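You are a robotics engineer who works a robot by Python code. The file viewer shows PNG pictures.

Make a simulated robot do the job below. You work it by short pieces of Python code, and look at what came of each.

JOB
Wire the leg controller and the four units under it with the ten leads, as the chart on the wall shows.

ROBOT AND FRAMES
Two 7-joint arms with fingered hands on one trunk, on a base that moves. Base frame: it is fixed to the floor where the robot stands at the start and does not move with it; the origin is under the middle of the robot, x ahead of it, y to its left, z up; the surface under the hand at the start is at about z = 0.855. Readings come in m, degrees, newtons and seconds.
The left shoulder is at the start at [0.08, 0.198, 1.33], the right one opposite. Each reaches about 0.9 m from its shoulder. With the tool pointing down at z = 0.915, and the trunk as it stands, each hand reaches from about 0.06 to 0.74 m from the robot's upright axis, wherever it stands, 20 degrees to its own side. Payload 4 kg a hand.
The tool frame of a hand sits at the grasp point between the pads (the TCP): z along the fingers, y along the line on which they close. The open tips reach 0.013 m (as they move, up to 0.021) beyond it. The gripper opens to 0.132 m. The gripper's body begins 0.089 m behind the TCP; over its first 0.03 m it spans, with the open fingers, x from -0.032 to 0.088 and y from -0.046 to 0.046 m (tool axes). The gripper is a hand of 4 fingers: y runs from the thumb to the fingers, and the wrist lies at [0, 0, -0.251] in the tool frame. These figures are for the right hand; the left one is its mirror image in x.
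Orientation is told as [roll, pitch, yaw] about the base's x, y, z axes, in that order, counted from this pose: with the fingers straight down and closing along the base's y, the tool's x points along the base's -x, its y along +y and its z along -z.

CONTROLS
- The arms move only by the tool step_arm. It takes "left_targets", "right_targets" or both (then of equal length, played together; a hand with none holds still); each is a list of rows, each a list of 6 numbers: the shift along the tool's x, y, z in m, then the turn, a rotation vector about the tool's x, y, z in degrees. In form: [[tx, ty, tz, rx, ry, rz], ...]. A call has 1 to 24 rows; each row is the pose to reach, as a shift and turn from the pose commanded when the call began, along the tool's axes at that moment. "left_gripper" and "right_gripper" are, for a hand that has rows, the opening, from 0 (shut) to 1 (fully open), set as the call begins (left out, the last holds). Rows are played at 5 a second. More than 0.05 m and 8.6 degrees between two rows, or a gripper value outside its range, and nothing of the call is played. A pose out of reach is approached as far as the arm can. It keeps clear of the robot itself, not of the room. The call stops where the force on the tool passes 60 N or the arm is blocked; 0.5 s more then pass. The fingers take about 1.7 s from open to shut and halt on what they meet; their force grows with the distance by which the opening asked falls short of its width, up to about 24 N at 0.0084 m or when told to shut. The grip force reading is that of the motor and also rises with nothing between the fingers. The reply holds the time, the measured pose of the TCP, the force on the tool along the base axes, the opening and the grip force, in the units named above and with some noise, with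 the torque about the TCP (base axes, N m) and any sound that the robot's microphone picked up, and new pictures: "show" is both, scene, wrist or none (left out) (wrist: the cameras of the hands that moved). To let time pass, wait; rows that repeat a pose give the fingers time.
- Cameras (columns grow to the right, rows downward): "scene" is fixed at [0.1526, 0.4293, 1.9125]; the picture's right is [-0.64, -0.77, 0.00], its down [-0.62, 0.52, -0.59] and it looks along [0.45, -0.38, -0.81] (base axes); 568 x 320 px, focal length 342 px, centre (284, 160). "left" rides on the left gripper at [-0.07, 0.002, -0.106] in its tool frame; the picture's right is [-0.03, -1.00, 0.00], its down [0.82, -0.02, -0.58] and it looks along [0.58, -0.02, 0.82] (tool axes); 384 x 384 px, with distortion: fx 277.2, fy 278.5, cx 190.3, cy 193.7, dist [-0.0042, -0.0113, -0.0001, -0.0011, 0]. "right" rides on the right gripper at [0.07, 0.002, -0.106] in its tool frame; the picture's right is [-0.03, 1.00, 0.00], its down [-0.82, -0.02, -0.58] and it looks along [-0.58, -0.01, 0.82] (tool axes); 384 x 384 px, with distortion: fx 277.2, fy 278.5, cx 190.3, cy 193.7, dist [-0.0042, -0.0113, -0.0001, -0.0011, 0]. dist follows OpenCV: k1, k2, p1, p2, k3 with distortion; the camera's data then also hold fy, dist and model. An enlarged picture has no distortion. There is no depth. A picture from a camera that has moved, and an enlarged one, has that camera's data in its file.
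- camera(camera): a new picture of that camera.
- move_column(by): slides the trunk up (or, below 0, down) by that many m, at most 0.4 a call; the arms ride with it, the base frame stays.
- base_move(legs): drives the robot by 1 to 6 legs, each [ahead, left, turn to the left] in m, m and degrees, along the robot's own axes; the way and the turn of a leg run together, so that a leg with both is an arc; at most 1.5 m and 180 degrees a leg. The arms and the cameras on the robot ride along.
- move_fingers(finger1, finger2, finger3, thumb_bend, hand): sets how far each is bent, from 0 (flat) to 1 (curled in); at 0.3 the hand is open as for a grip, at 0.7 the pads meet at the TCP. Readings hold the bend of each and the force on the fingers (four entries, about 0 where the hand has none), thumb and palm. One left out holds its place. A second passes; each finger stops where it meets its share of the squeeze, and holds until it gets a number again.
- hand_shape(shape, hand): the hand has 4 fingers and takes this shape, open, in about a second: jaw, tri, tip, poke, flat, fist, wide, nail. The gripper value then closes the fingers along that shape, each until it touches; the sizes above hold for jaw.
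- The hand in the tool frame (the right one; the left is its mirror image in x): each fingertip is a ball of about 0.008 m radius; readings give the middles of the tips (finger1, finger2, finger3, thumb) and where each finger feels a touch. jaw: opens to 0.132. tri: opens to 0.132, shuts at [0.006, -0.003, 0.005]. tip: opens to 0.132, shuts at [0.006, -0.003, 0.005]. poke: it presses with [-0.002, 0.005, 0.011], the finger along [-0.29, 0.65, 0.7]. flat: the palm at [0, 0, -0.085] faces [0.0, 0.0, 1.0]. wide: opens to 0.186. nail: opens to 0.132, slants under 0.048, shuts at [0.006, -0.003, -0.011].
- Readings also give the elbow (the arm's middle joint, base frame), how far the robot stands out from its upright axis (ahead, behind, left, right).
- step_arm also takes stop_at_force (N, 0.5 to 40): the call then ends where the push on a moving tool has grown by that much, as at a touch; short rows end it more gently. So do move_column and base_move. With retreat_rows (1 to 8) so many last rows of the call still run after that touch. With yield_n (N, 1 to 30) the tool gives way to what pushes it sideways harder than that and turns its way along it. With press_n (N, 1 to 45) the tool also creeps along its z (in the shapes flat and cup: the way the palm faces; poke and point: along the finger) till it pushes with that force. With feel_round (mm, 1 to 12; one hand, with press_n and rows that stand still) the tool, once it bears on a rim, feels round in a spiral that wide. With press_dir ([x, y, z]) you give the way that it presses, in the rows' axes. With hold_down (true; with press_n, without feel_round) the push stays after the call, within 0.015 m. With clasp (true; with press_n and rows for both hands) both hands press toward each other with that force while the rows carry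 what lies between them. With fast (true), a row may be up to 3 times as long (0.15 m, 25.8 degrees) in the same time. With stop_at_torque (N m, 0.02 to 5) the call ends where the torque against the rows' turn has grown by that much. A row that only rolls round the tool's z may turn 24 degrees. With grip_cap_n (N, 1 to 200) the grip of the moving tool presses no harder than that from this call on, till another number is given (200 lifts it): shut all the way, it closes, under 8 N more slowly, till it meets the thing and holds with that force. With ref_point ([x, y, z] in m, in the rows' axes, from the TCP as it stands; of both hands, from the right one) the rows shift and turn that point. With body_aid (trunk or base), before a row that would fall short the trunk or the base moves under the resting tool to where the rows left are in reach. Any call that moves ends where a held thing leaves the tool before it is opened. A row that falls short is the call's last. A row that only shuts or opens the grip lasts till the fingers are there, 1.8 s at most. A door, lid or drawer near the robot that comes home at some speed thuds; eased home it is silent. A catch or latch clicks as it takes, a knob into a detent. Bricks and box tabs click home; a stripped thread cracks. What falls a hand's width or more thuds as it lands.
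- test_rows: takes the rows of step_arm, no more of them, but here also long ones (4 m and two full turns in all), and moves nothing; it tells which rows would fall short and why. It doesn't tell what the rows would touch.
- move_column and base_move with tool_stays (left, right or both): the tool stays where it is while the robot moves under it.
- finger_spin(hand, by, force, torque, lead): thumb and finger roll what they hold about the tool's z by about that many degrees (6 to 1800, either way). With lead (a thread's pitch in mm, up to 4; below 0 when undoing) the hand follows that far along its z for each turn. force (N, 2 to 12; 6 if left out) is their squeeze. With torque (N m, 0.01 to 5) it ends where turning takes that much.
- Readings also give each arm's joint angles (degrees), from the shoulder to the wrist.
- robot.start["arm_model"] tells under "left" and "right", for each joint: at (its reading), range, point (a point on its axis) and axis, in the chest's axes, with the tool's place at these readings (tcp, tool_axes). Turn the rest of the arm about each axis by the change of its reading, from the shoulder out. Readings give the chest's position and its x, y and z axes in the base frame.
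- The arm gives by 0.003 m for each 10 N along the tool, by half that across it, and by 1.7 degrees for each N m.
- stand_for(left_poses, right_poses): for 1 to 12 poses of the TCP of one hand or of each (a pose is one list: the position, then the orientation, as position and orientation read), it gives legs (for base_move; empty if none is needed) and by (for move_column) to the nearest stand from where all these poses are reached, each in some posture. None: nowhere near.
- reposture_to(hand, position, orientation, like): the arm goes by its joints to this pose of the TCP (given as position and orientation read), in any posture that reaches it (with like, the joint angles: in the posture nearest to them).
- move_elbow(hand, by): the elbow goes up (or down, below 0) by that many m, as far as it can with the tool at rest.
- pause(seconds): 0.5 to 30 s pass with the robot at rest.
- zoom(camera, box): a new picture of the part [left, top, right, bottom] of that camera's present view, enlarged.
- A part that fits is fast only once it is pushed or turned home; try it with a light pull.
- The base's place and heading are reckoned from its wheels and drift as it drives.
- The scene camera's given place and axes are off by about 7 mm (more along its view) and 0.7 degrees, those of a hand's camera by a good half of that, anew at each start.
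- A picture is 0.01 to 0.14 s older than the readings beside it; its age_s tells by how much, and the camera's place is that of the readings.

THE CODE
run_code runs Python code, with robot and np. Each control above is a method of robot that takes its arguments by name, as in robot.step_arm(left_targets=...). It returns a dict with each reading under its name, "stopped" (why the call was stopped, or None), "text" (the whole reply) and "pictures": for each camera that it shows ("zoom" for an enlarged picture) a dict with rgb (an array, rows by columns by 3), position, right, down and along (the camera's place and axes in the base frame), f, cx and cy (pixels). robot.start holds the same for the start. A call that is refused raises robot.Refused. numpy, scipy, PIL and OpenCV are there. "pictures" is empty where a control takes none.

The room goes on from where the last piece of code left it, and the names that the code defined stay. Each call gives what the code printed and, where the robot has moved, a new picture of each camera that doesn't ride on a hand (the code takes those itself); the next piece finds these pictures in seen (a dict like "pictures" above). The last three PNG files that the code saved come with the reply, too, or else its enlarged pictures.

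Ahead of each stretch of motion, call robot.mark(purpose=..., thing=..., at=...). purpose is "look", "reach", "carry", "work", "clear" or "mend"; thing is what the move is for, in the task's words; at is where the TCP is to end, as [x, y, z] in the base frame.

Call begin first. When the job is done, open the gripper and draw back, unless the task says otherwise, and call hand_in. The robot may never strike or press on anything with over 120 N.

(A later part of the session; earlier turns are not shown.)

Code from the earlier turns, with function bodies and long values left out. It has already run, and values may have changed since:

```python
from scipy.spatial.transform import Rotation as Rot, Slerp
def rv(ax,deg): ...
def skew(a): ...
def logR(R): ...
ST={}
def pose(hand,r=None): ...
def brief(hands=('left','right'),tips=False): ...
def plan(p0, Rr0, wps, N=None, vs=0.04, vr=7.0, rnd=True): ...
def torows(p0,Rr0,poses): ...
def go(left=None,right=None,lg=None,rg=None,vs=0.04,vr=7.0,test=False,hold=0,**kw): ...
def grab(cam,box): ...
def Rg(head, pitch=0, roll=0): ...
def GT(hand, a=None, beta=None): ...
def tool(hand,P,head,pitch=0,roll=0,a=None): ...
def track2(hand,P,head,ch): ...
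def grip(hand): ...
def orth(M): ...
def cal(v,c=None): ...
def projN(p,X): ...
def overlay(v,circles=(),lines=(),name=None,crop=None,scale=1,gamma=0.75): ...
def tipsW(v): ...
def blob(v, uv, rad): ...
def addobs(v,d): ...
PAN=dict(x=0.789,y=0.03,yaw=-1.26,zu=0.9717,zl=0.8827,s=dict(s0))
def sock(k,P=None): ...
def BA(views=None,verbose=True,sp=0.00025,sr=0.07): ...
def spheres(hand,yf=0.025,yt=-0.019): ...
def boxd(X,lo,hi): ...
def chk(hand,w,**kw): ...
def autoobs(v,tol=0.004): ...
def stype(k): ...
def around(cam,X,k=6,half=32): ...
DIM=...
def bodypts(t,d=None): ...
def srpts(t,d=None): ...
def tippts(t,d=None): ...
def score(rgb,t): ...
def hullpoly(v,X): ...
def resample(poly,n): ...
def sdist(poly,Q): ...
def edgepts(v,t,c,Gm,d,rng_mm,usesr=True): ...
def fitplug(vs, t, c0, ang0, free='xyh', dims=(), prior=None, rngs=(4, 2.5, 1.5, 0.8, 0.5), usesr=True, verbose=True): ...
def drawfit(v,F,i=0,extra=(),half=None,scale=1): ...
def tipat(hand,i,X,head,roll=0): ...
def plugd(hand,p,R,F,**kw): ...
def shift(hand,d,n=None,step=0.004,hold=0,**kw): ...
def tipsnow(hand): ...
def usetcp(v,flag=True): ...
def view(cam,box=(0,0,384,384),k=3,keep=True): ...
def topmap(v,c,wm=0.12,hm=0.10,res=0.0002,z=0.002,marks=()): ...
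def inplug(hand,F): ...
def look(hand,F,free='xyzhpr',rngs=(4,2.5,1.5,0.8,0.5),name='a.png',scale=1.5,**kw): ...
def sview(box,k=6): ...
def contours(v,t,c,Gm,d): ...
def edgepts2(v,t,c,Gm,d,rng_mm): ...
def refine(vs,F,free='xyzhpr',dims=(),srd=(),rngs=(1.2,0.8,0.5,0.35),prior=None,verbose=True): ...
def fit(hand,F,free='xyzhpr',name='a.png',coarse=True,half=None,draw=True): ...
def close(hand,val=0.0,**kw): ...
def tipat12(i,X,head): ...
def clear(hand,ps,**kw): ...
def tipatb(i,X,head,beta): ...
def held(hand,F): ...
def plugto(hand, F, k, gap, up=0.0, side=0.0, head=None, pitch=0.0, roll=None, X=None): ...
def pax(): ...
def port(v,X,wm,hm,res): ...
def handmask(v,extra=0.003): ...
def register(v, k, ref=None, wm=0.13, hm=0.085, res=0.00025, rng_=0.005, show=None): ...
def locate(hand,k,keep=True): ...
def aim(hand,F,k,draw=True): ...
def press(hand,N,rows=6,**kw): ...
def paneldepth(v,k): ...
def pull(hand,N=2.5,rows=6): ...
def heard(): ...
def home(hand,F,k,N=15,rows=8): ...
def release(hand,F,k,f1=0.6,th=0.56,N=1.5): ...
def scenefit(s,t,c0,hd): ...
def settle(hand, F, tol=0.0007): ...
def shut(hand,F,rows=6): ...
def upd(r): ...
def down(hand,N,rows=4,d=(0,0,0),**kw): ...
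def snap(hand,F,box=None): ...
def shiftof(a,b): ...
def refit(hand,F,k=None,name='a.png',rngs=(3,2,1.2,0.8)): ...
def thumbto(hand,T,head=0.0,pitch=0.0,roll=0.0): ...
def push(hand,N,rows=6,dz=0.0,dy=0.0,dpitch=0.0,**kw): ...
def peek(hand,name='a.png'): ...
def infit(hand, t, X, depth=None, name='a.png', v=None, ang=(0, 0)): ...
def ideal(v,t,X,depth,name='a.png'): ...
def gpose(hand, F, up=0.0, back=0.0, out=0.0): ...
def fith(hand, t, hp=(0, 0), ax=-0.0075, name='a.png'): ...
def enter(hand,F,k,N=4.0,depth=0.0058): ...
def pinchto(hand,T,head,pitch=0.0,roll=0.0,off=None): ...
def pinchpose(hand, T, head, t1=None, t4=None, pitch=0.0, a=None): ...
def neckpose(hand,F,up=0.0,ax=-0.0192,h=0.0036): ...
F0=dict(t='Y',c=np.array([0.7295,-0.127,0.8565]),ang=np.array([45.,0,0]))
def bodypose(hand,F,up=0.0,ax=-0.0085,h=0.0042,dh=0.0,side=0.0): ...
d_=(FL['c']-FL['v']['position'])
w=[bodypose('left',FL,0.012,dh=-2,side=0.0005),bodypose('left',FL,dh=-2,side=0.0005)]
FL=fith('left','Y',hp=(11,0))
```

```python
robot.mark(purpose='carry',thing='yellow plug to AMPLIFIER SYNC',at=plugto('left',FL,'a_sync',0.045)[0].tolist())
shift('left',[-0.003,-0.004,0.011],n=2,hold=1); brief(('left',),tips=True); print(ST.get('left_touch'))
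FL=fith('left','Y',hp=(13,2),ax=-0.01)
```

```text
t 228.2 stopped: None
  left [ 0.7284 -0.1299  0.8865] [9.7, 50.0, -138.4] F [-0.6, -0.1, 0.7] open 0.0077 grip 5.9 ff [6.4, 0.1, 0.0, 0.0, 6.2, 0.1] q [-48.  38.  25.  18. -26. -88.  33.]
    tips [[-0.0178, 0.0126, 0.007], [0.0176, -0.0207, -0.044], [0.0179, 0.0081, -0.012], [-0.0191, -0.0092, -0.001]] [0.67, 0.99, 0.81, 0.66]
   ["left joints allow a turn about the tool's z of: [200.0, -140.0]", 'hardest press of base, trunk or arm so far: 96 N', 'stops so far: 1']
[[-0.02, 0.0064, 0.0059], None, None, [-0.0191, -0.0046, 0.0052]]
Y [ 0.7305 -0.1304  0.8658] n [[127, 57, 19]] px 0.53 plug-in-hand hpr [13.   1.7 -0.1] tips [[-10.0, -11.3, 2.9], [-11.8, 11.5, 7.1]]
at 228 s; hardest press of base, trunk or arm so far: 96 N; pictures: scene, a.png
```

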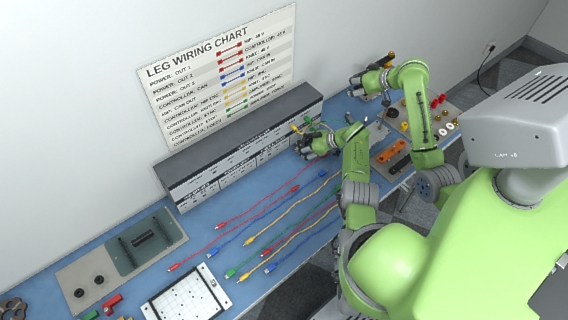

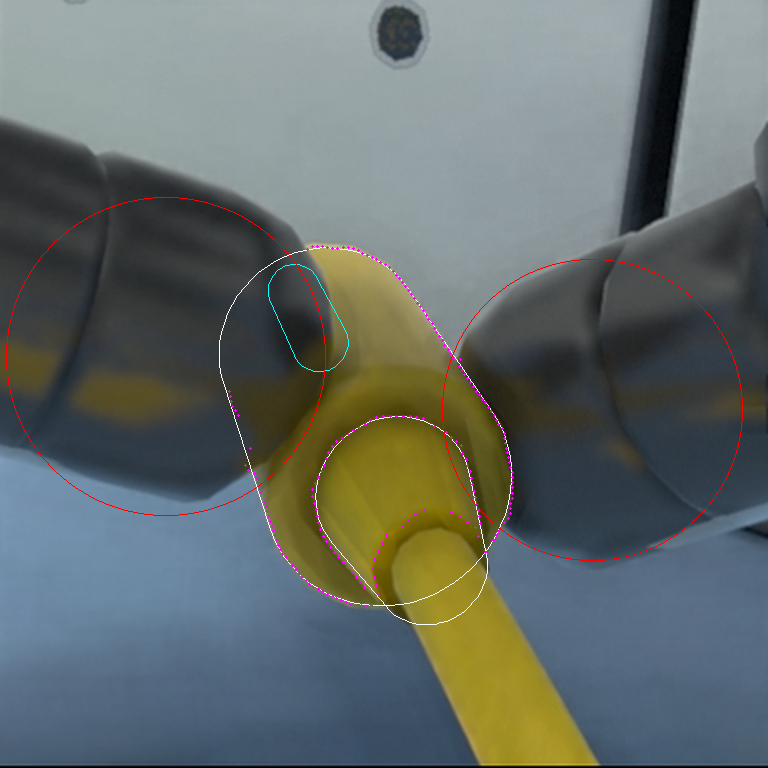

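```python
_plugto=plugto
def rmin(a,b):
    a=a/np.linalg.norm(a); b=b/np.linalg.norm(b); ax=np.cross(a,b); s=np.linalg.norm(ax)
    return np.eye(3) if s<1e-9 else Rot.from_rotvec(ax/s*np.arctan2(s,a@b)).as_matrix()
def plugto(hand,F,k,gap,up=0.0,side=0.0,head=None,pitch=0.0,roll=None,X=None):
    if F['t'] not in'RY': return _plugto(hand,F,k,gap,up,side,head,pitch,roll,X)
    F=held(hand,F); p,R=pose(hand); hd=PAN['yaw'] if head is None else head; d=DIM[F['t']]
    Q=rv([0,0,1],hd-F['ang'][0]); a=Rg(hd,pitch)[:,0]; Q=rmin(Q@F['G'][:,0],a)@Q
    if roll: Q=Rot.from_rotvec(a*np.radians(roll)).as_matrix()@Q
    tip=(sock(k) if X is None else X)+Rg(PAN['yaw'])@[-gap,side,up]; c=tip-a*(d['L']/2+d['tl'])
    return c+Q@(p-F['c']),Q@R
k='a_sync'
w=[plugto('left',FL,k,0.028,up=-0.002)]; chk('left',w)
go(left=w,vs=0.015,vr=6,hold=1); brief(('left',),tips=True)
FL=aim('left',FL,k)
```

```text
left clearance mm {'panel': (29.2, 'f2_1'), 'table': (13.8, 'th_0')}
t 230.3 stopped: None
  left [ 0.7186 -0.1722  0.9003] [9.6, 48.9, 173.8] F [-0.8, -0.3, -0.4] open 0.0077 grip 6.1 ff [6.2, 0.1, 0.0, 0.0, 6.0, 0.1] q [-41.   2.  54.  39.  -7. -58. -37.]
    tips [[-0.0178, 0.0126, 0.007], [0.0176, -0.0207, -0.044], [0.0179, 0.0081, -0.012], [-0.0191, -0.0092, -0.001]] [0.67, 0.99, 0.81, 0.66]
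   ["left joints allow a turn about the tool's z of: [130.0, -210.0]", 'hardest press of base, trunk or arm so far: 96 N', 'stops so far: 1']
Y c [ 0.7188 -0.174   0.8795] hpr [-0.3  0.4 -6. ] {} {} med px 0.39 [[124, 60, 20]]
  pinch in plug mm [-8.4  1.3  4.3] plug-in-hand hpr [13.   2.5 -0.1] tips [[-9.6, -11.3, 3.2], [-11.3, 11.5, 7.4]]
  a_sync offset [ 1.4  -0.98] seen {}
  tip rel. socket (in, left, up) mm [-28.36   0.49  -1.75] plug hpr [-0.1  0.4 -6. ]
at 230 s; hardest press of base, trunk or arm so far: 96 N; pictures: scene, a.png
```

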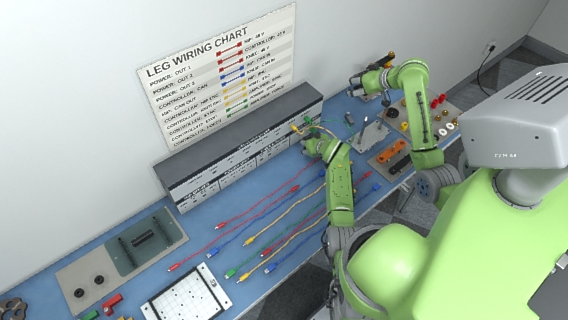

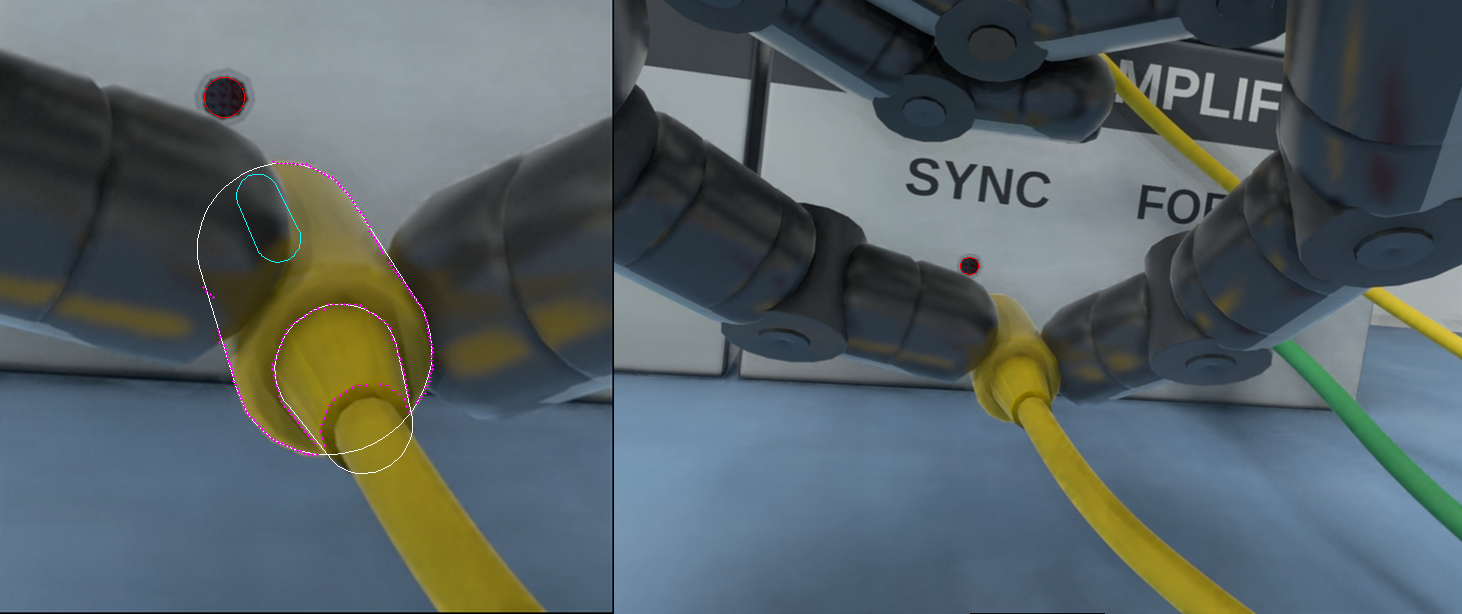

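```python
go(left=[plugto('left',FL,k,0.015,X=FL['X']),plugto('left',FL,k,0.0035,X=FL['X'])],vs=0.012,hold=2); brief(('left',),tips=True)
FL=aim('left',FL,k)
print('tips to panel mm',((PAN['x']-tipsnow('left')[:,0])*1000).round(1))
```

```text
t 231.6 stopped: None
  left [ 0.7449 -0.1719  0.9006] [9.7, 48.9, 173.9] F [-1.1, 0.0, 0.1] open 0.0077 grip 5.4 ff [6.3, 0.0, 0.1, 0.1, 6.0, 0.1] q [-39.   8.  51.  36.  -6. -55. -40.]
    tips [[-0.0178, 0.0126, 0.007], [0.0176, -0.0207, -0.044], [0.0179, 0.0081, -0.012], [-0.0191, -0.0092, -0.001]] [0.67, 0.99, 0.81, 0.66]
   ["left joints allow a turn about the tool's z of: [130.0, -210.0]", 'hardest press of base, trunk or arm so far: 96 N', 'stops so far: 1']
Y c [ 0.7448 -0.1736  0.88  ] hpr [-0.4  1.1 -6.1] {} {} med px 0.40 [[125, 56, 21]]
  pinch in plug mm [-8.   1.3  4.1] plug-in-hand hpr [12.9  3.2 -0.1] tips [[-9.3, -11.4, 3.0], [-11.0, 11.4, 7.3]]
  a_sync offset [ 0.89 -0.05] matched to earlier view 0.82 | scene [0.96 0.32] 0.81 {}
  tip rel. socket (in, left, up) mm [-2.36  0.4   0.03] plug hpr [-0.1  1.1 -6.1]
tips to panel mm [39.6 45.5 28.9 41.2]
at 232 s; hardest press of base, trunk or arm so far: 96 N; pictures: scene, a.png
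```

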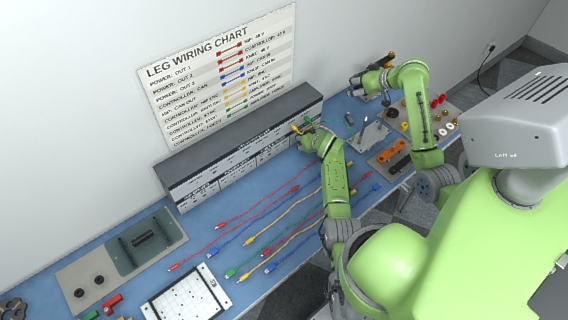

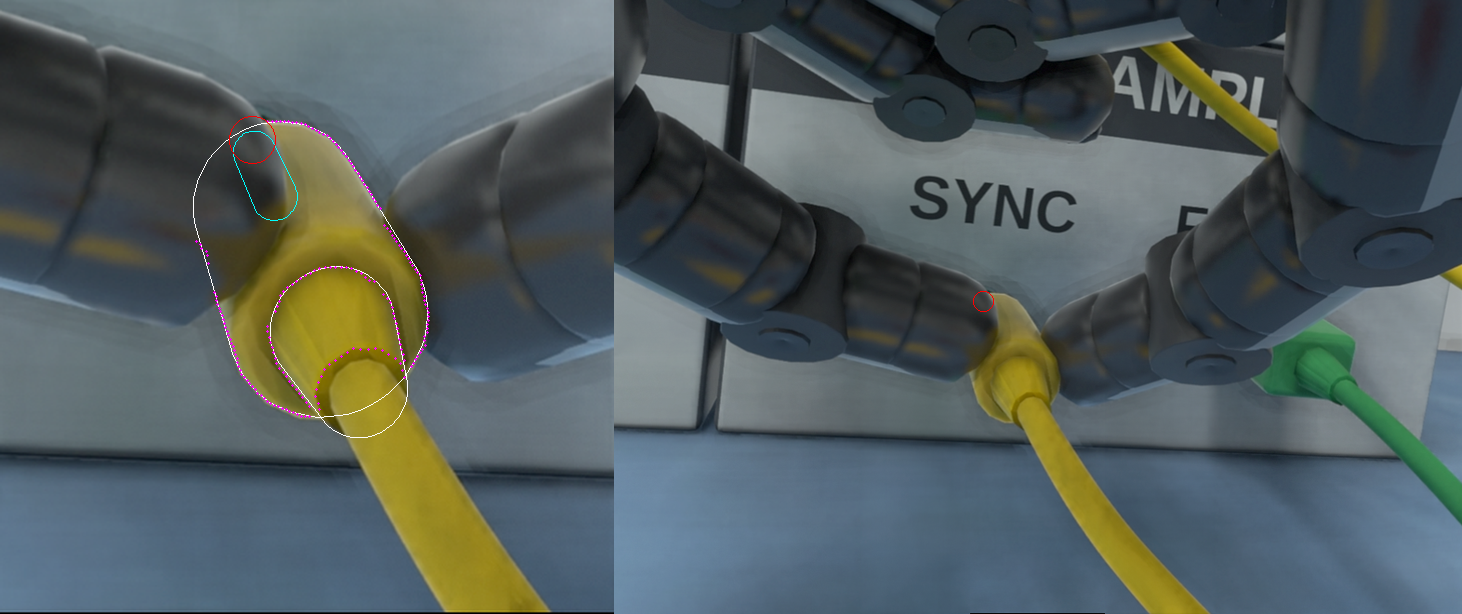

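```python
FL=enter('left',FL,k,N=4.5,depth=0.010); brief(('left',),tips=True)
```

```text
enter: moved [10.7 -1.3  1.8] F [-2.7, 1.6, -0.7] ff [6.3, 0.0, 0.0, 0.0, 6.6, 0.1] [] stopped in row 5 ( of 5
Y c [ 0.7546 -0.1749  0.8818] hpr [ 1.3  0.6 -6. ] {} {} med px 0.33 [[121, 55, 20]]
  pinch in plug mm [-7.1  1.5  4.1] plug-in-hand hpr [14.5  2.9 -0.1] tips [[-8.7, -11.1, 3.0], [-9.8, 11.7, 7.3]]
  a_sync offset [ 0.81 -1.62] matched to earlier view 0.73 | scene [ 0.94 -1.22] 0.77 {}
  tip rel. socket (in, left, up) mm [ 7.37 -0.16 -0.01] plug hpr [ 1.5  0.6 -6. ]
t 233.4 stopped: stopped in row 5 (left hand): the force on the tool changed by as much as was asked; the commanded pose now lies on the row's line, as far along as the tool got
  left [ 0.7556 -0.1732  0.9024] [9.6, 48.8, 173.9] F [-2.7, 1.6, -0.7] open 0.0078 grip 6.8 ff [6.3, 0.0, 0.0, 0.0, 6.6, 0.1] q [-38.  10.  49.  34.  -6. -54. -40.]
    tips [[-0.0178, 0.0126, 0.007], [0.0176, -0.0207, -0.044], [0.0179, 0.0081, -0.012], [-0.0191, -0.0092, -0.001]] [0.66, 0.99, 0.81, 0.66]
   ["left joints allow a turn about the tool's z of: [130.0, -210.0]", 'hardest press of base, trunk or arm so far: 96 N', 'stops so far: 1', "stopped in row 5 (left hand): the force on the tool changed by as much as was asked; the commanded pose now lies on the row's line, as far along as the tool got"]
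at 233 s; hardest press of base, trunk or arm so far: 96 N; pictures: scene, a.png
```

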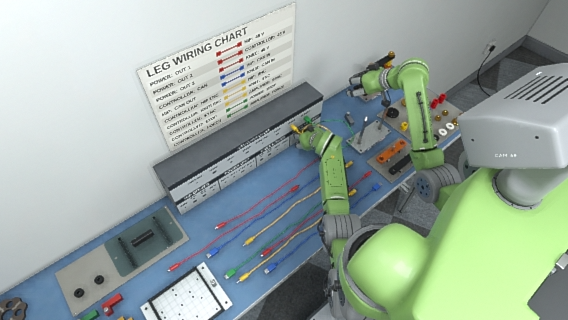

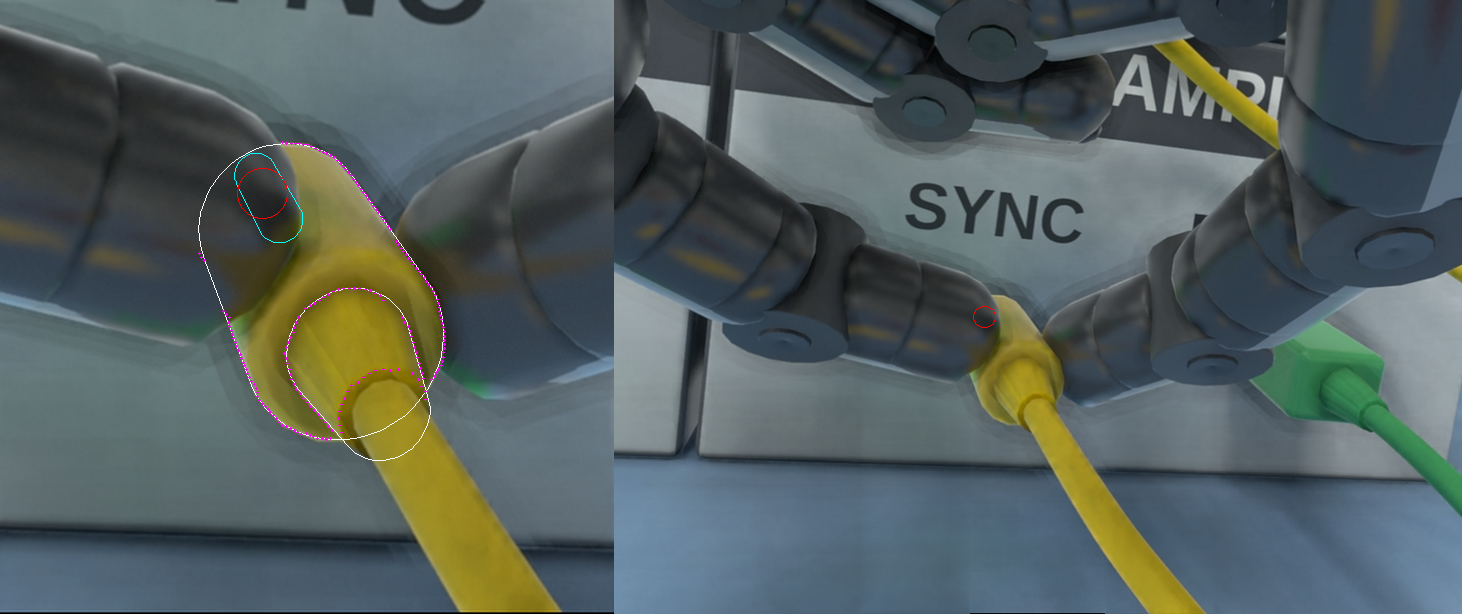

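```python
r=shift('left',[0.004,0.0006,-0.0002],n=3,hold=1,stop_at_force=5.5); print(r['stopped'],ST['left_contact_force'],ST.get('left_mean force'),ST['left_finger forces'],heard())
FL=aim('left',FL,k)
```

```text
None [-4.4, -0.1, 0.3] None [6.4, 0.1, 0.1, 0.0, 5.7, 0.1] []
Y c [ 0.7571 -0.1745  0.8806] hpr [-0.5  1.4 -6.1] {} {} med px 0.41 [[124, 56, 20]]
  pinch in plug mm [-6.6  1.6  4. ] plug-in-hand hpr [12.6  3.5 -0.1] tips [[-7.8, -11.1, 3.0], [-10.5, 11.0, 7.8]]
  a_sync offset [ 1.14 -0.76] matched to earlier view 0.77 | scene [ 1.27 -0.4 ] 0.79 {}
  tip rel. socket (in, left, up) mm [ 9.89 -0.27  0.08] plug hpr [-0.3  1.4 -6.1]
at 234 s; hardest press of base, trunk or arm so far: 96 N; pictures: scene, a.png
```

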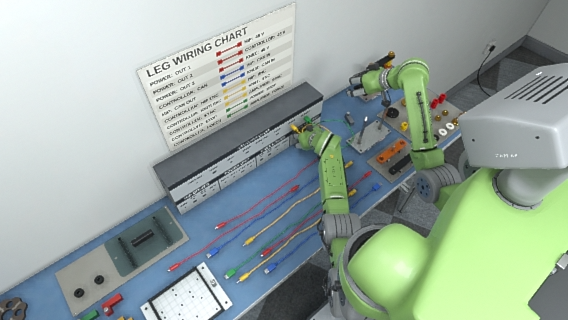

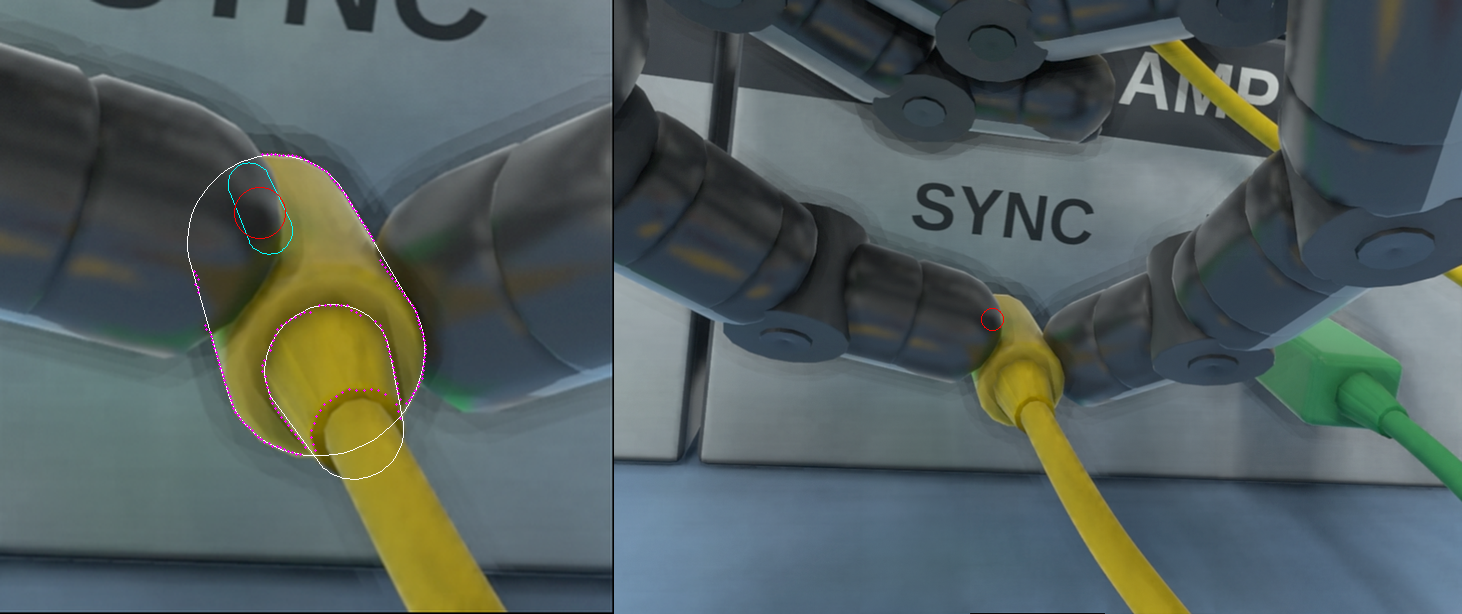

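```python
r=shift('left',[0.007,0.0003,0.0],n=4,hold=1,stop_at_force=6); print(r['stopped'],ST['left_contact_force'],ST.get('left_mean force'),ST['left_finger forces'],heard())
FL=aim('left',FL,k); brief(('left',),tips=True)
```

```text
stopped in row 5 (left hand): the force on the tool changed by as much as was asked; the commanded pose now lies on the row's line, as far along as the tool got [-2.7, 0.5, 1.0] None [6.5, 0.0, 0.0, 0.1, 5.2, 0.0] []
Y c [ 0.757  -0.1746  0.8812] hpr [-2.2 -0.6 -6.2] {} {} med px 0.34 [[92, 14, 5]]
  pinch in plug mm [-3.2  1.2  3.4] plug-in-hand hpr [11.2  1.3 -0. ] tips [[-4.0, -11.5, 2.3], [-7.6, 10.4, 8.4]]
  a_sync offset [ 1.8  -1.27] matched to earlier view 0.75 | scene [ 1.96 -0.91] 0.82 {}
  tip rel. socket (in, left, up) mm [ 9.8  -0.44 -0.78] plug hpr [-2.  -0.6 -6.2]
t 236.0 stopped: stopped in row 5 (left hand): the force on the tool changed by as much as was asked; the commanded pose now lies on the row's line, as far along as the tool got
  left [ 0.7621 -0.1729  0.9013] [9.9, 48.9, 174.1] F [-2.7, 0.5, 1.0] open 0.0077 grip 5.8 ff [6.5, 0.0, 0.0, 0.1, 5.2, 0.0] q [-38.  12.  48.  33.  -6. -53. -41.]
    tips [[-0.0178, 0.0126, 0.007], [0.0174, -0.0195, -0.0447], [0.0175, 0.0105, -0.0132], [-0.0183, -0.0082, -0.0029]] [0.66, 0.99, 0.82, 0.66]
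   ["left joints allow a turn about the tool's z of: [130.0, -210.0]", 'hardest press of base, trunk or arm so far: 96 N', 'stops so far: 1', "stopped in row 5 (left hand): the force on the tool changed by as much as was asked; the commanded pose now lies on the row's line, as far along as the tool got"]
at 236 s; hardest press of base, trunk or arm so far: 96 N; pictures: scene, a.png
```

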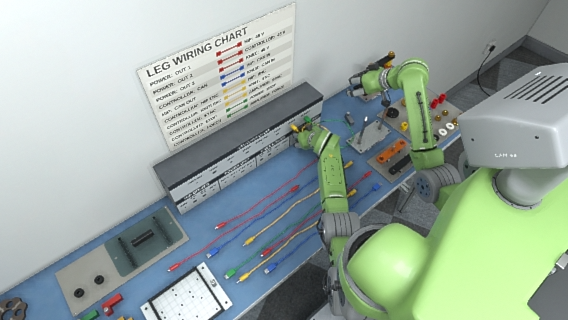

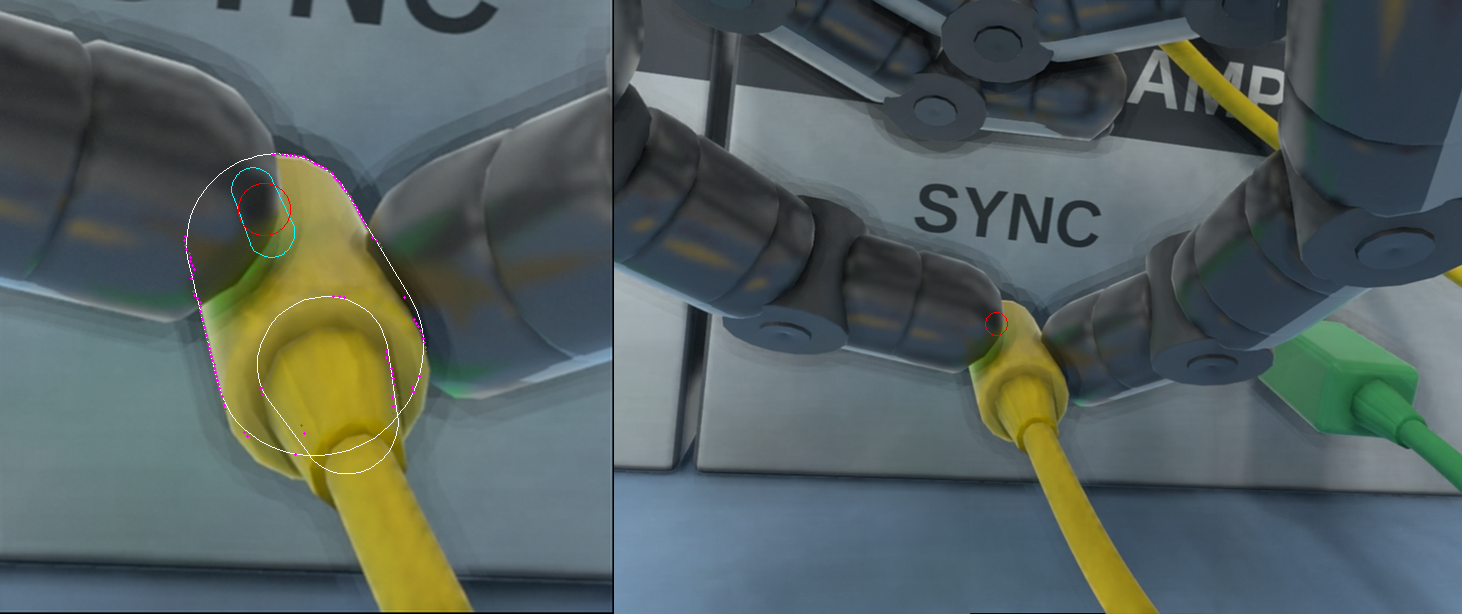

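```python
robot.mark(purpose='work',thing='yellow plug in AMPLIFIER SYNC, fingers behind its shoulder',at=(pose('left')[0]+[-0.016,0,-0.005]).tolist())
upd(robot.move_fingers(finger1=0.64,thumb_bend=0.60,hand='left')); brief(('left',),tips=True); print(ST.get('left_touch'))
X,_=locate('left',k)
FL=infit('left','Y',X,0.010,ang=(0,1))
```

```text
t 237.1 stopped: None
  left [ 0.7611 -0.1716  0.9005] [9.6, 49.0, 174.0] F [-2.2, -0.2, 0.4] open 0.0201 grip 0.0 ff [0.0, 0.0, 0.0, 0.0, 0.1, 0.1] q [-37.  12.  48.  33.  -6. -53. -41.]
    tips [[-0.0178, 0.0176, 0.0067], [0.0174, -0.0195, -0.0447], [0.0175, 0.0105, -0.0132], [-0.0181, -0.0174, -0.0004]] [0.64, 0.99, 0.82, 0.61]
   ['hardest press of base, trunk or arm so far: 96 N', 'stops so far: 1']
None
  a_sync offset [ 1.31 -0.27] matched to earlier view 0.83 | scene [1.41 0.09] 0.88 {}
Y c [ 0.7559 -0.1741  0.8799] hpr [-0.8  2.7  0. ] {} {} med px 0.30 [[171, 52, 18]]
  tip rel [8.73 0.17 0.5 ] tips [[-5.2, -15.0, 5.0], [-3.0, 20.6, 5.4]]
at 237 s; hardest press of base, trunk or arm so far: 96 N; pictures: scene, a.png
```

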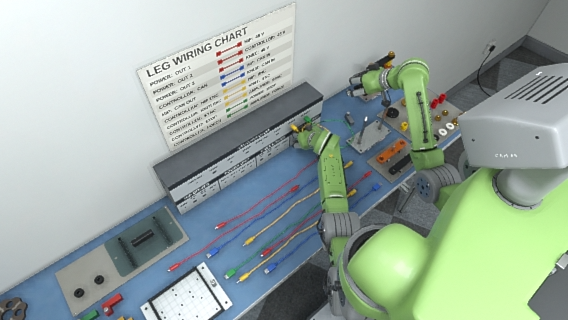

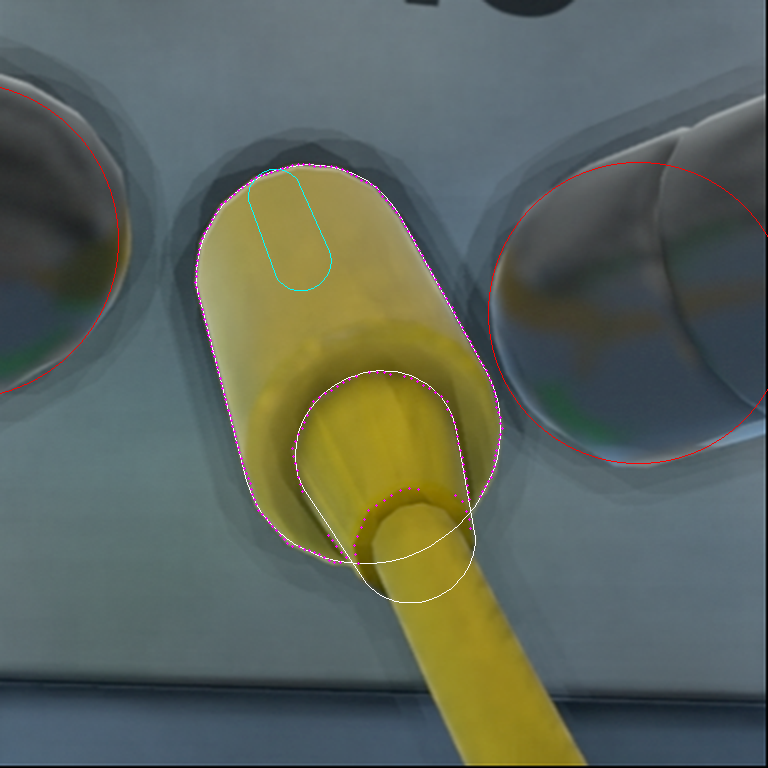

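```python
NT={'left':([-0.018,0.0103,0.006],[-0.0188,-0.0083,-0.0012]),'right':([0.018,0.0103,0.006],[0.0188,-0.0083,-0.0012])}
def toneck(hand,F,ax=-0.0202,square=0.5):
    p,R=pose(hand); Gn=Rg(PAN['yaw']); t1,t4=map(np.array,NT[hand]); Q=F['c']+F['G']@[ax,0,0]
    A=F['X']+Gn[:,0]*((Q-F['X'])@Gn[:,0]); T=0.5*(A+Q)
    R2=pinchpose(hand,T,PAN['yaw'],t1,t4)[1]; R2=Rot.from_rotvec(Rot.from_matrix(R2@R.T).as_rotvec()*square).as_matrix()@R
    fin=(T-R2@(t1+t4)/2,R2); d=fin[0]-p
    go(**{hand:[(p+d*[0.6,0.6,0.25],R),fin]},vs=0.006,vr=3,hold=1)
    X,_=locate(hand,F['k']); F2=infit(hand,F['t'],X,F['e'][0],ang=F['ang'][:2]); F2['k']=F['k']
    p,R=pose(hand); Tn=p+R@(t1+t4)/2; print('  neck pinch rel plug',((Tn-F2['c'])@F2['G']*1000).round(1),'rel axis',((Tn-X)@Gn*1000).round(1)); return F2
FL['k']=k
FL=toneck('left',FL); brief(('left',),tips=True)
```

```text
a_sync offset [ 0.86 -0.69] matched to earlier view 0.85 | scene [ 0.97 -0.36] 0.86 {}
Y c [ 0.7571 -0.1738  0.8802] hpr [-0.8  2.6  0. ] {} {} med px 0.27 [[172, 56, 20]]
  tip rel [ 9.91 -0.    0.35] tips [[-21.5, -16.8, 1.5], [-17.0, 18.2, -0.4]]
  neck pinch rel plug [-19.8  -0.2   0.6] rel axis [-36.9   0.3  -1.2]
t 238.3 stopped: None
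  left [ 0.7477 -0.1731  0.8953] [14.1, 49.6, 175.1] F [-0.4, -0.3, 0.2] open 0.0195 grip 0.0 ff [0.0, 0.1, 0.1, 0.0, 0.0, 0.0] q [-37.   7.  50.  36.  -3. -50. -44.]
    tips [[-0.0181, 0.0174, 0.0056], [0.0174, -0.0195, -0.0447], [0.0179, 0.0084, -0.0128], [-0.0181, -0.0174, -0.0004]] [0.64, 0.99, 0.82, 0.61]
   ["left joints allow a turn about the tool's z of: [120.0, -210.0]", 'hardest press of base, trunk or arm so far: 96 N', 'stops so far: 1']
at 238 s; hardest press of base, trunk or arm so far: 96 N; pictures: scene, a.png
```

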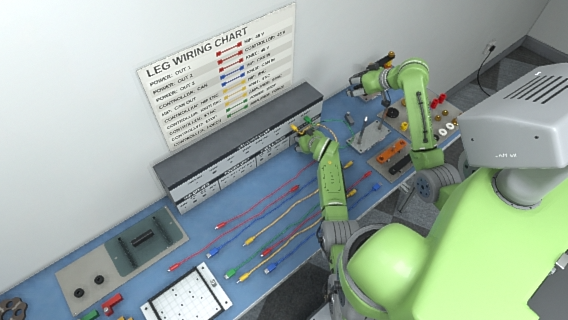

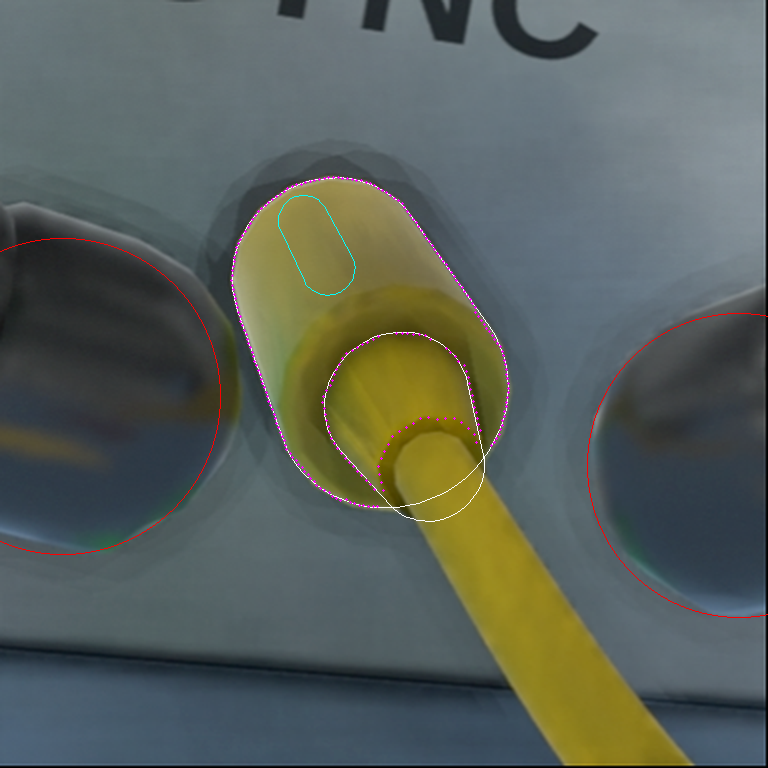

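```python
upd(robot.move_fingers(finger1=0.72,thumb_bend=0.67,hand='left')); brief(('left',),tips=True); print(ST.get('left_touch'))
X,_=locate('left',k); print('tips rel axis',((tipsnow('left')[[0,3]]-X)*1000).round(1).tolist())
v=peek('left'); ideal(v,'Y',X,0.0099)
```

```text
t 239.3 stopped: None
  left [ 0.7474 -0.1728  0.8967] [14.0, 49.5, 175.2] F [-0.4, 3.9, -0.1] open 0.0062 grip 8.0 ff [6.5, 0.0, 0.0, 0.0, 9.1, 0.0] q [-37.   7.  50.  36.  -3. -51. -44.]
    tips [[-0.0174, 0.0116, 0.0057], [0.0174, -0.0195, -0.0447], [0.0179, 0.0084, -0.0128], [-0.018, -0.0084, -0.0001]] [0.67, 0.99, 0.82, 0.67]
   ['hardest press of base, trunk or arm so far: 96 N', 'stops so far: 1']
[[-0.019, 0.0071, 0.005], None, None, [-0.0142, -0.0049, 0.0082]]
  a_sync offset [ 1.37 -1.61] matched to earlier view 0.88 | scene [ 1.48 -1.27] 0.88 {}
tips rel axis [[-37.0, -9.9, -0.3], [-36.3, 10.9, -0.3]]
at 239 s; hardest press of base, trunk or arm so far: 96 N; pictures: scene, a.png
```

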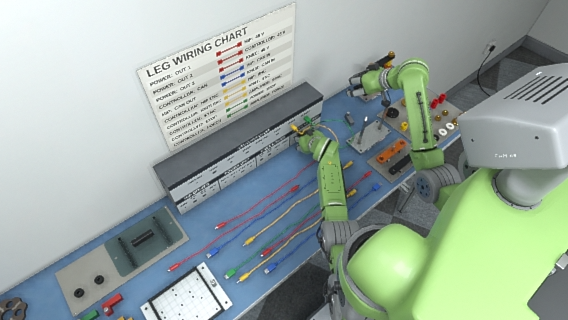

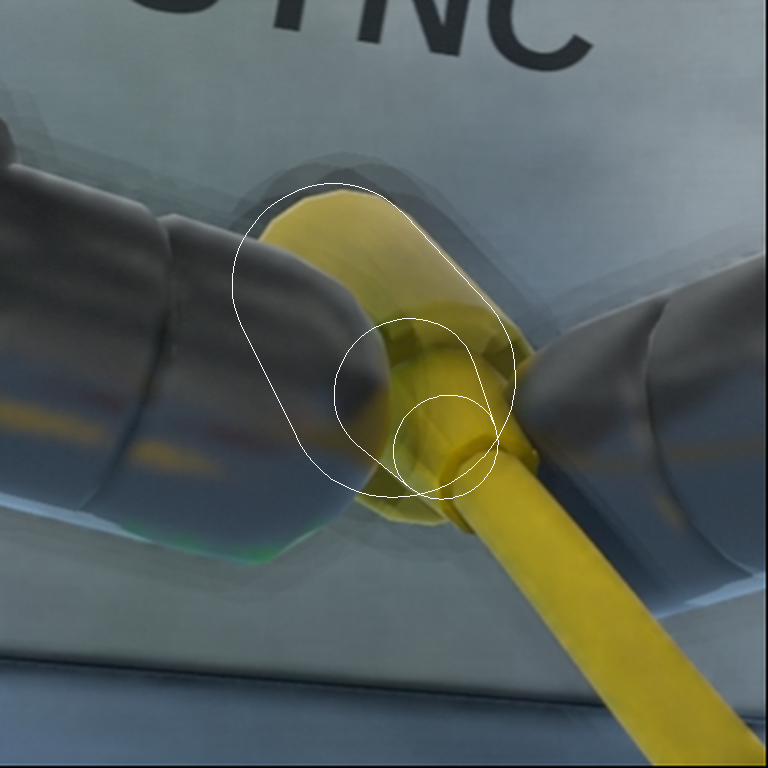

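```python
robot.mark(purpose='work',thing='yellow plug into AMPLIFIER SYNC',at=(pose('left')[0]+[0.006,0.002,0.0014]).tolist())
push('left',15,rows=7,dz=0.0014,dy=0.0022); v=peek('left')
X,_=locate('left',k); print('tips rel axis',((tipsnow('left')[[0,3]]-X)*1000).round(1).tolist(),ST['left_ft_torque'])
ideal(v,'Y',X,0.015)
```

```text
push: moved [ 3.6  0.4 -1.3] F [-12.5, 0.5, 0.0] mean [-10.9, 1.36, -0.27] ff [14.3, 0.1, 0.0, 0.1, 6.4, 0.0] [] None [[-0.0166, 0.009, 0.0073], None, None, [-0.0142, -0.0043, 0.0056]]
  tips to panel mm [34.7 38.6 23.4 37. ] [[-0.0177, 0.0132, 0.006], [0.0174, -0.0195, -0.0447], [0.0179, 0.0084, -0.0128], [-0.0192, -0.0073, -0.0037]]
  a_sync offset [ 1.06 -0.47] matched to earlier view 0.86 | scene [ 1.13 -0.1 ] 0.89 {}
tips rel axis [[-33.9, -11.4, -0.7], [-36.2, 11.1, 1.1]] [-0.03, 0.16, -0.13]
at 241 s; hardest press of base, trunk or arm so far: 96 N; pictures: scene, a.png
```

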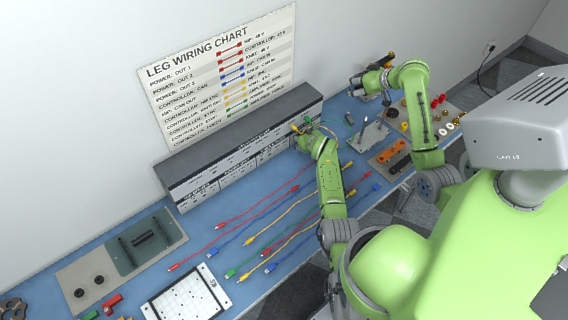

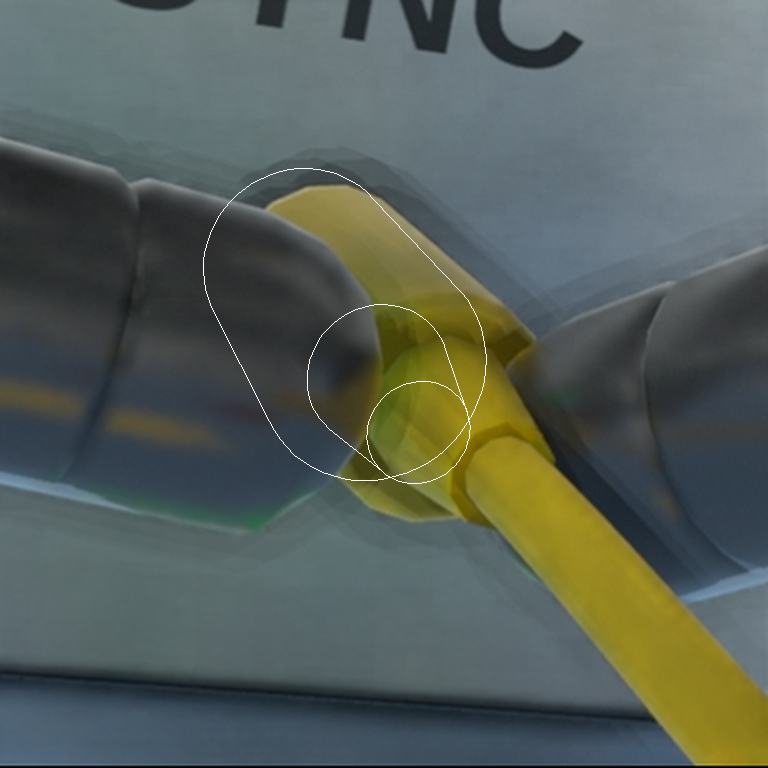

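```python
def push(hand,N,rows=6,dz=0.0,dy=0.0,dyaw=0.0,**kw):
    p,R=pose(hand); T=tipsnow(hand)[[0,3]].mean(0); Gn=Rg(PAN['yaw']); Q=rv([0,0,1],dyaw)
    row=torows(p,R,[(T+Q@(p-T)+Gn@[0,dy,dz],Q@R)])[0]; d=R.T@(Gn@[1,0,0])
    upd(robot.step_arm(**{hand+'_targets':[row]*rows},press_n=N,press_dir=[float(a) for a in d],**kw)); h=heard()
    print('push: moved',((tipsnow(hand)[[0,3]].mean(0)-T)*1000).round(1),'F',ST[hand+'_contact_force'],'mean',ST.get(hand+'_mean force'),'ff',ST[hand+'_finger forces'],h,ST['stopped'],ST.get(hand+'_touch'))
    print('  tips to panel mm',((PAN['x']-tipsnow(hand)[:,0])*1000).round(1),ST[hand+'_fingertips']); return bool(h)
push('left',15,rows=6,dz=0.0004,dy=0.0028,dyaw=-4); v=peek('left')
X,_=locate('left',k); print('tips rel axis',((tipsnow('left')[[0,3]]-X)*1000).round(1).tolist(),ST['left_ft_torque'])
ideal(v,'Y',X,0.015)
```

```text
push: moved [1.4 0.2 1. ] F [-13.3, -0.7, -0.3] mean [-12.6, -0.75, -0.65] ff [14.8, 0.1, 0.0, 0.0, 5.7, 0.0] [] None [[-0.0161, 0.0113, 0.0066], None, None, [-0.0128, -0.002, 0.0038]]
  tips to panel mm [33.9 34.2 21.4 34.9] [[-0.0183, 0.0151, 0.0068], [0.0174, -0.0195, -0.0447], [0.0179, 0.0084, -0.0128], [-0.0181, -0.0058, -0.0051]]
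  a_sync offset [ 1.88 -0.94] matched to earlier view 0.85 | scene [ 1.94 -0.57] 0.88 {}
tips rel axis [[-33.1, -10.9, -1.4], [-34.1, 12.7, 3.0]] [0.02, 0.22, -0.11]
at 242 s; hardest press of base, trunk or arm so far: 96 N; pictures: scene, a.png
```

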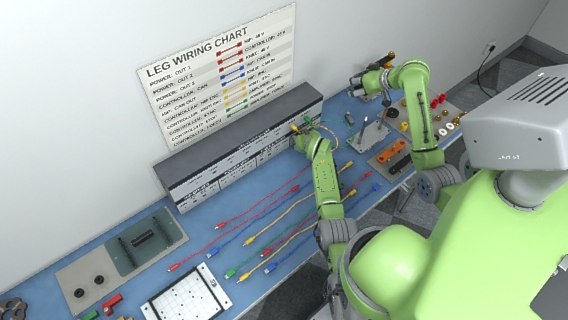

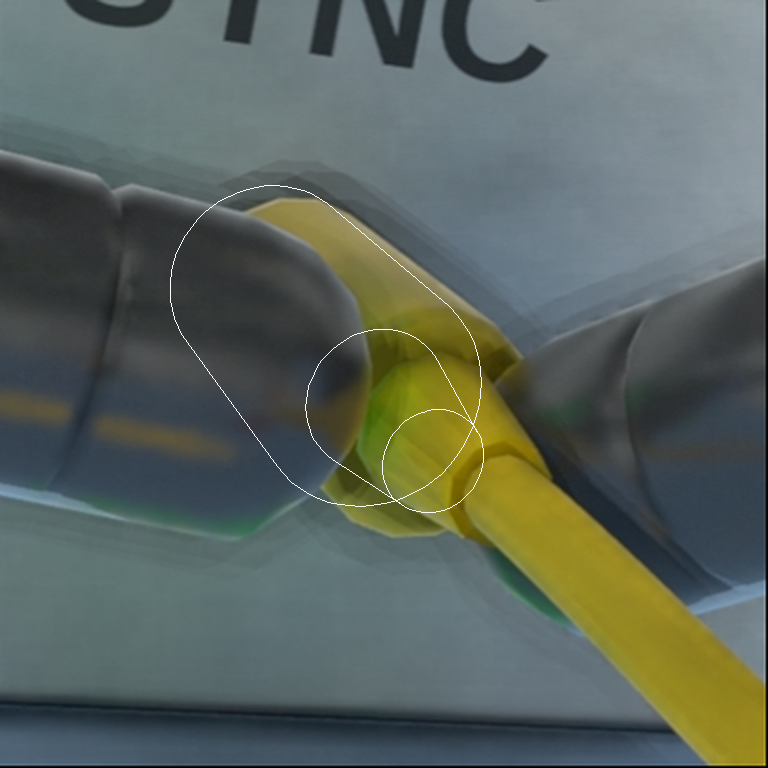

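```python
push('left',20,rows=6,dz=0.0,dy=0.0022); v=peek('left')
X,_=locate('left',k); print('tips rel axis',((tipsnow('left')[[0,3]]-X)*1000).round(1).tolist(),ST['left_ft_torque'])
ideal(v,'Y',X,0.015)
```

```text
push: moved [3.7 1.9 0.7] F [-18.6, 0.5, -1.5] mean [-15.17, -1.15, -1.0] ff [16.1, 0.1, 0.1, 0.1, 5.9, 0.0] ['heard: snap'] None [[-0.0168, 0.0123, 0.0069], None, None, [-0.0153, -0.0001, 0.0035]]
  tips to panel mm [29.8 29.6 17.  31.6] [[-0.0182, 0.0157, 0.0067], [0.0174, -0.0195, -0.0447], [0.0179, 0.0084, -0.0128], [-0.0178, -0.0037, -0.0059]]
  a_sync offset [ 1.06 -0.73] matched to earlier view 0.84 | scene [ 1.11 -0.42] 0.89 {}
tips rel axis [[-29.0, -9.2, -1.0], [-30.8, 13.2, 4.3]] [-0.01, 0.26, -0.2]
at 244 s; hardest press of base, trunk or arm so far: 96 N; pictures: scene, a.png
```

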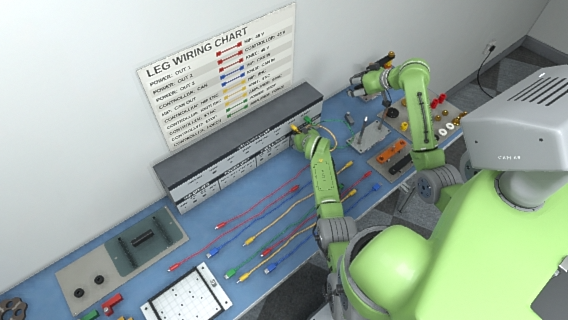

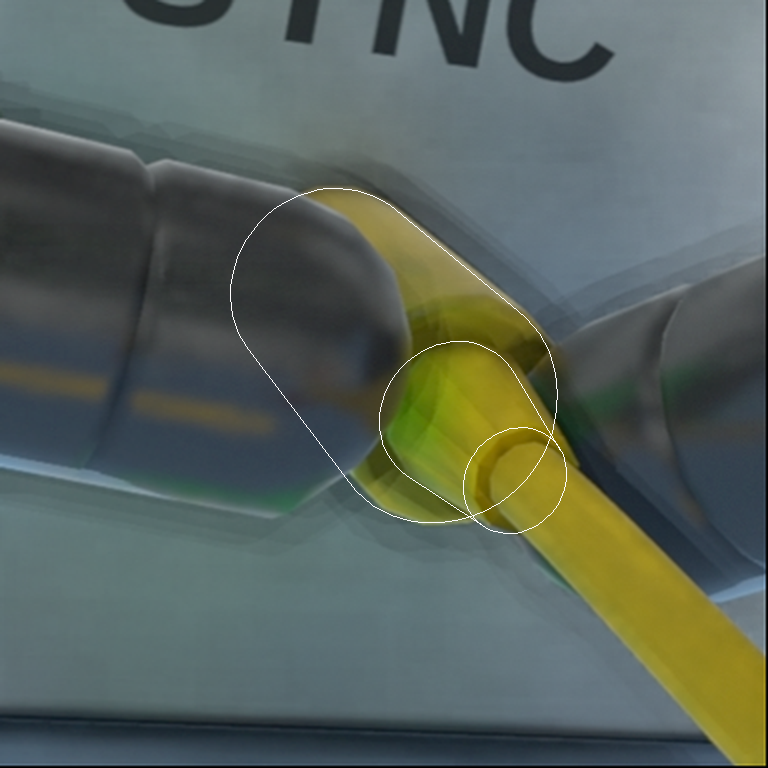

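```python
robot.mark(purpose='work',thing='yellow plug in AMPLIFIER SYNC, light pull',at=list(ST['left_position']))
pull('left',N=1.5,rows=5); brief(('left',),tips=True)
robot.mark(purpose='clear',thing='yellow plug in AMPLIFIER SYNC',at=(pose('left')[0]+[-0.04,0.05,0.02]).tolist())
upd(robot.move_fingers(finger1=0.64,thumb_bend=0.59,hand='left')); brief(('left',),tips=True)
X,_=locate('left',k)
Fb=infit('left','Y',X,0.015)
s=sview((270,105,345,180),k=6); overlay(s,name='b.png',scale=1.5)
```

```text
pull: moved mm [-6.6 -1.8  3.1] F [0.3, -3.7, 0.6] mean [-3.94, -2.81, -0.16] [] None
t 245.4 stopped: None
  left [ 0.7512 -0.1704  0.8987] [14.6, 49.4, 171.6] F [0.3, -3.7, 0.6] open 0.0053 grip 1.8 ff [3.9, 0.0, 0.0, 0.0, 0.1, 0.0] q [-35.   6.  51.  36.   4. -50. -54.]
    tips [[-0.0177, 0.0105, 0.006], [0.0174, -0.0195, -0.0447], [0.0179, 0.0084, -0.0128], [-0.0183, -0.0082, -0.0022]] [0.68, 0.99, 0.82, 0.67]
   ["left joints allow a turn about the tool's z of: [110.0, -220.0]", 'hardest press of base, trunk or arm so far: 96 N', 'stops so far: 1']
t 246.3 stopped: None
  left [ 0.7497 -0.167   0.8966] [14.1, 49.2, 171.3] F [-0.1, -0.1, 0.5] open 0.0219 grip 0.1 ff [0.0, 0.1, 0.1, 0.1, 0.1, 0.1] q [-35.   6.  51.  36.   4. -50. -54.]
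    tips [[-0.0178, 0.0178, 0.0055], [0.0174, -0.0195, -0.0447], [0.0179, 0.0084, -0.0128], [-0.0177, -0.0188, -0.0018]] [0.63, 0.99, 0.82, 0.6]
   ['hardest press of base, trunk or arm so far: 96 N', 'stops so far: 1']
  a_sync offset [0.51 0.11] matched to earlier view 0.83 | scene [0.67 0.46] 0.88 {}
Y c [ 0.7617 -0.1733  0.8803] hpr [-1.1  0.8  0. ] {} {} med px 0.33 [[172, 51, 20]]
  tip rel [14.51  0.02  0.29] tips [[-25.3, -10.9, 2.6], [-19.0, 25.8, 1.3]]
at 246 s; hardest press of base, trunk or arm so far: 96 N; pictures: scene, a.png, b.png
```

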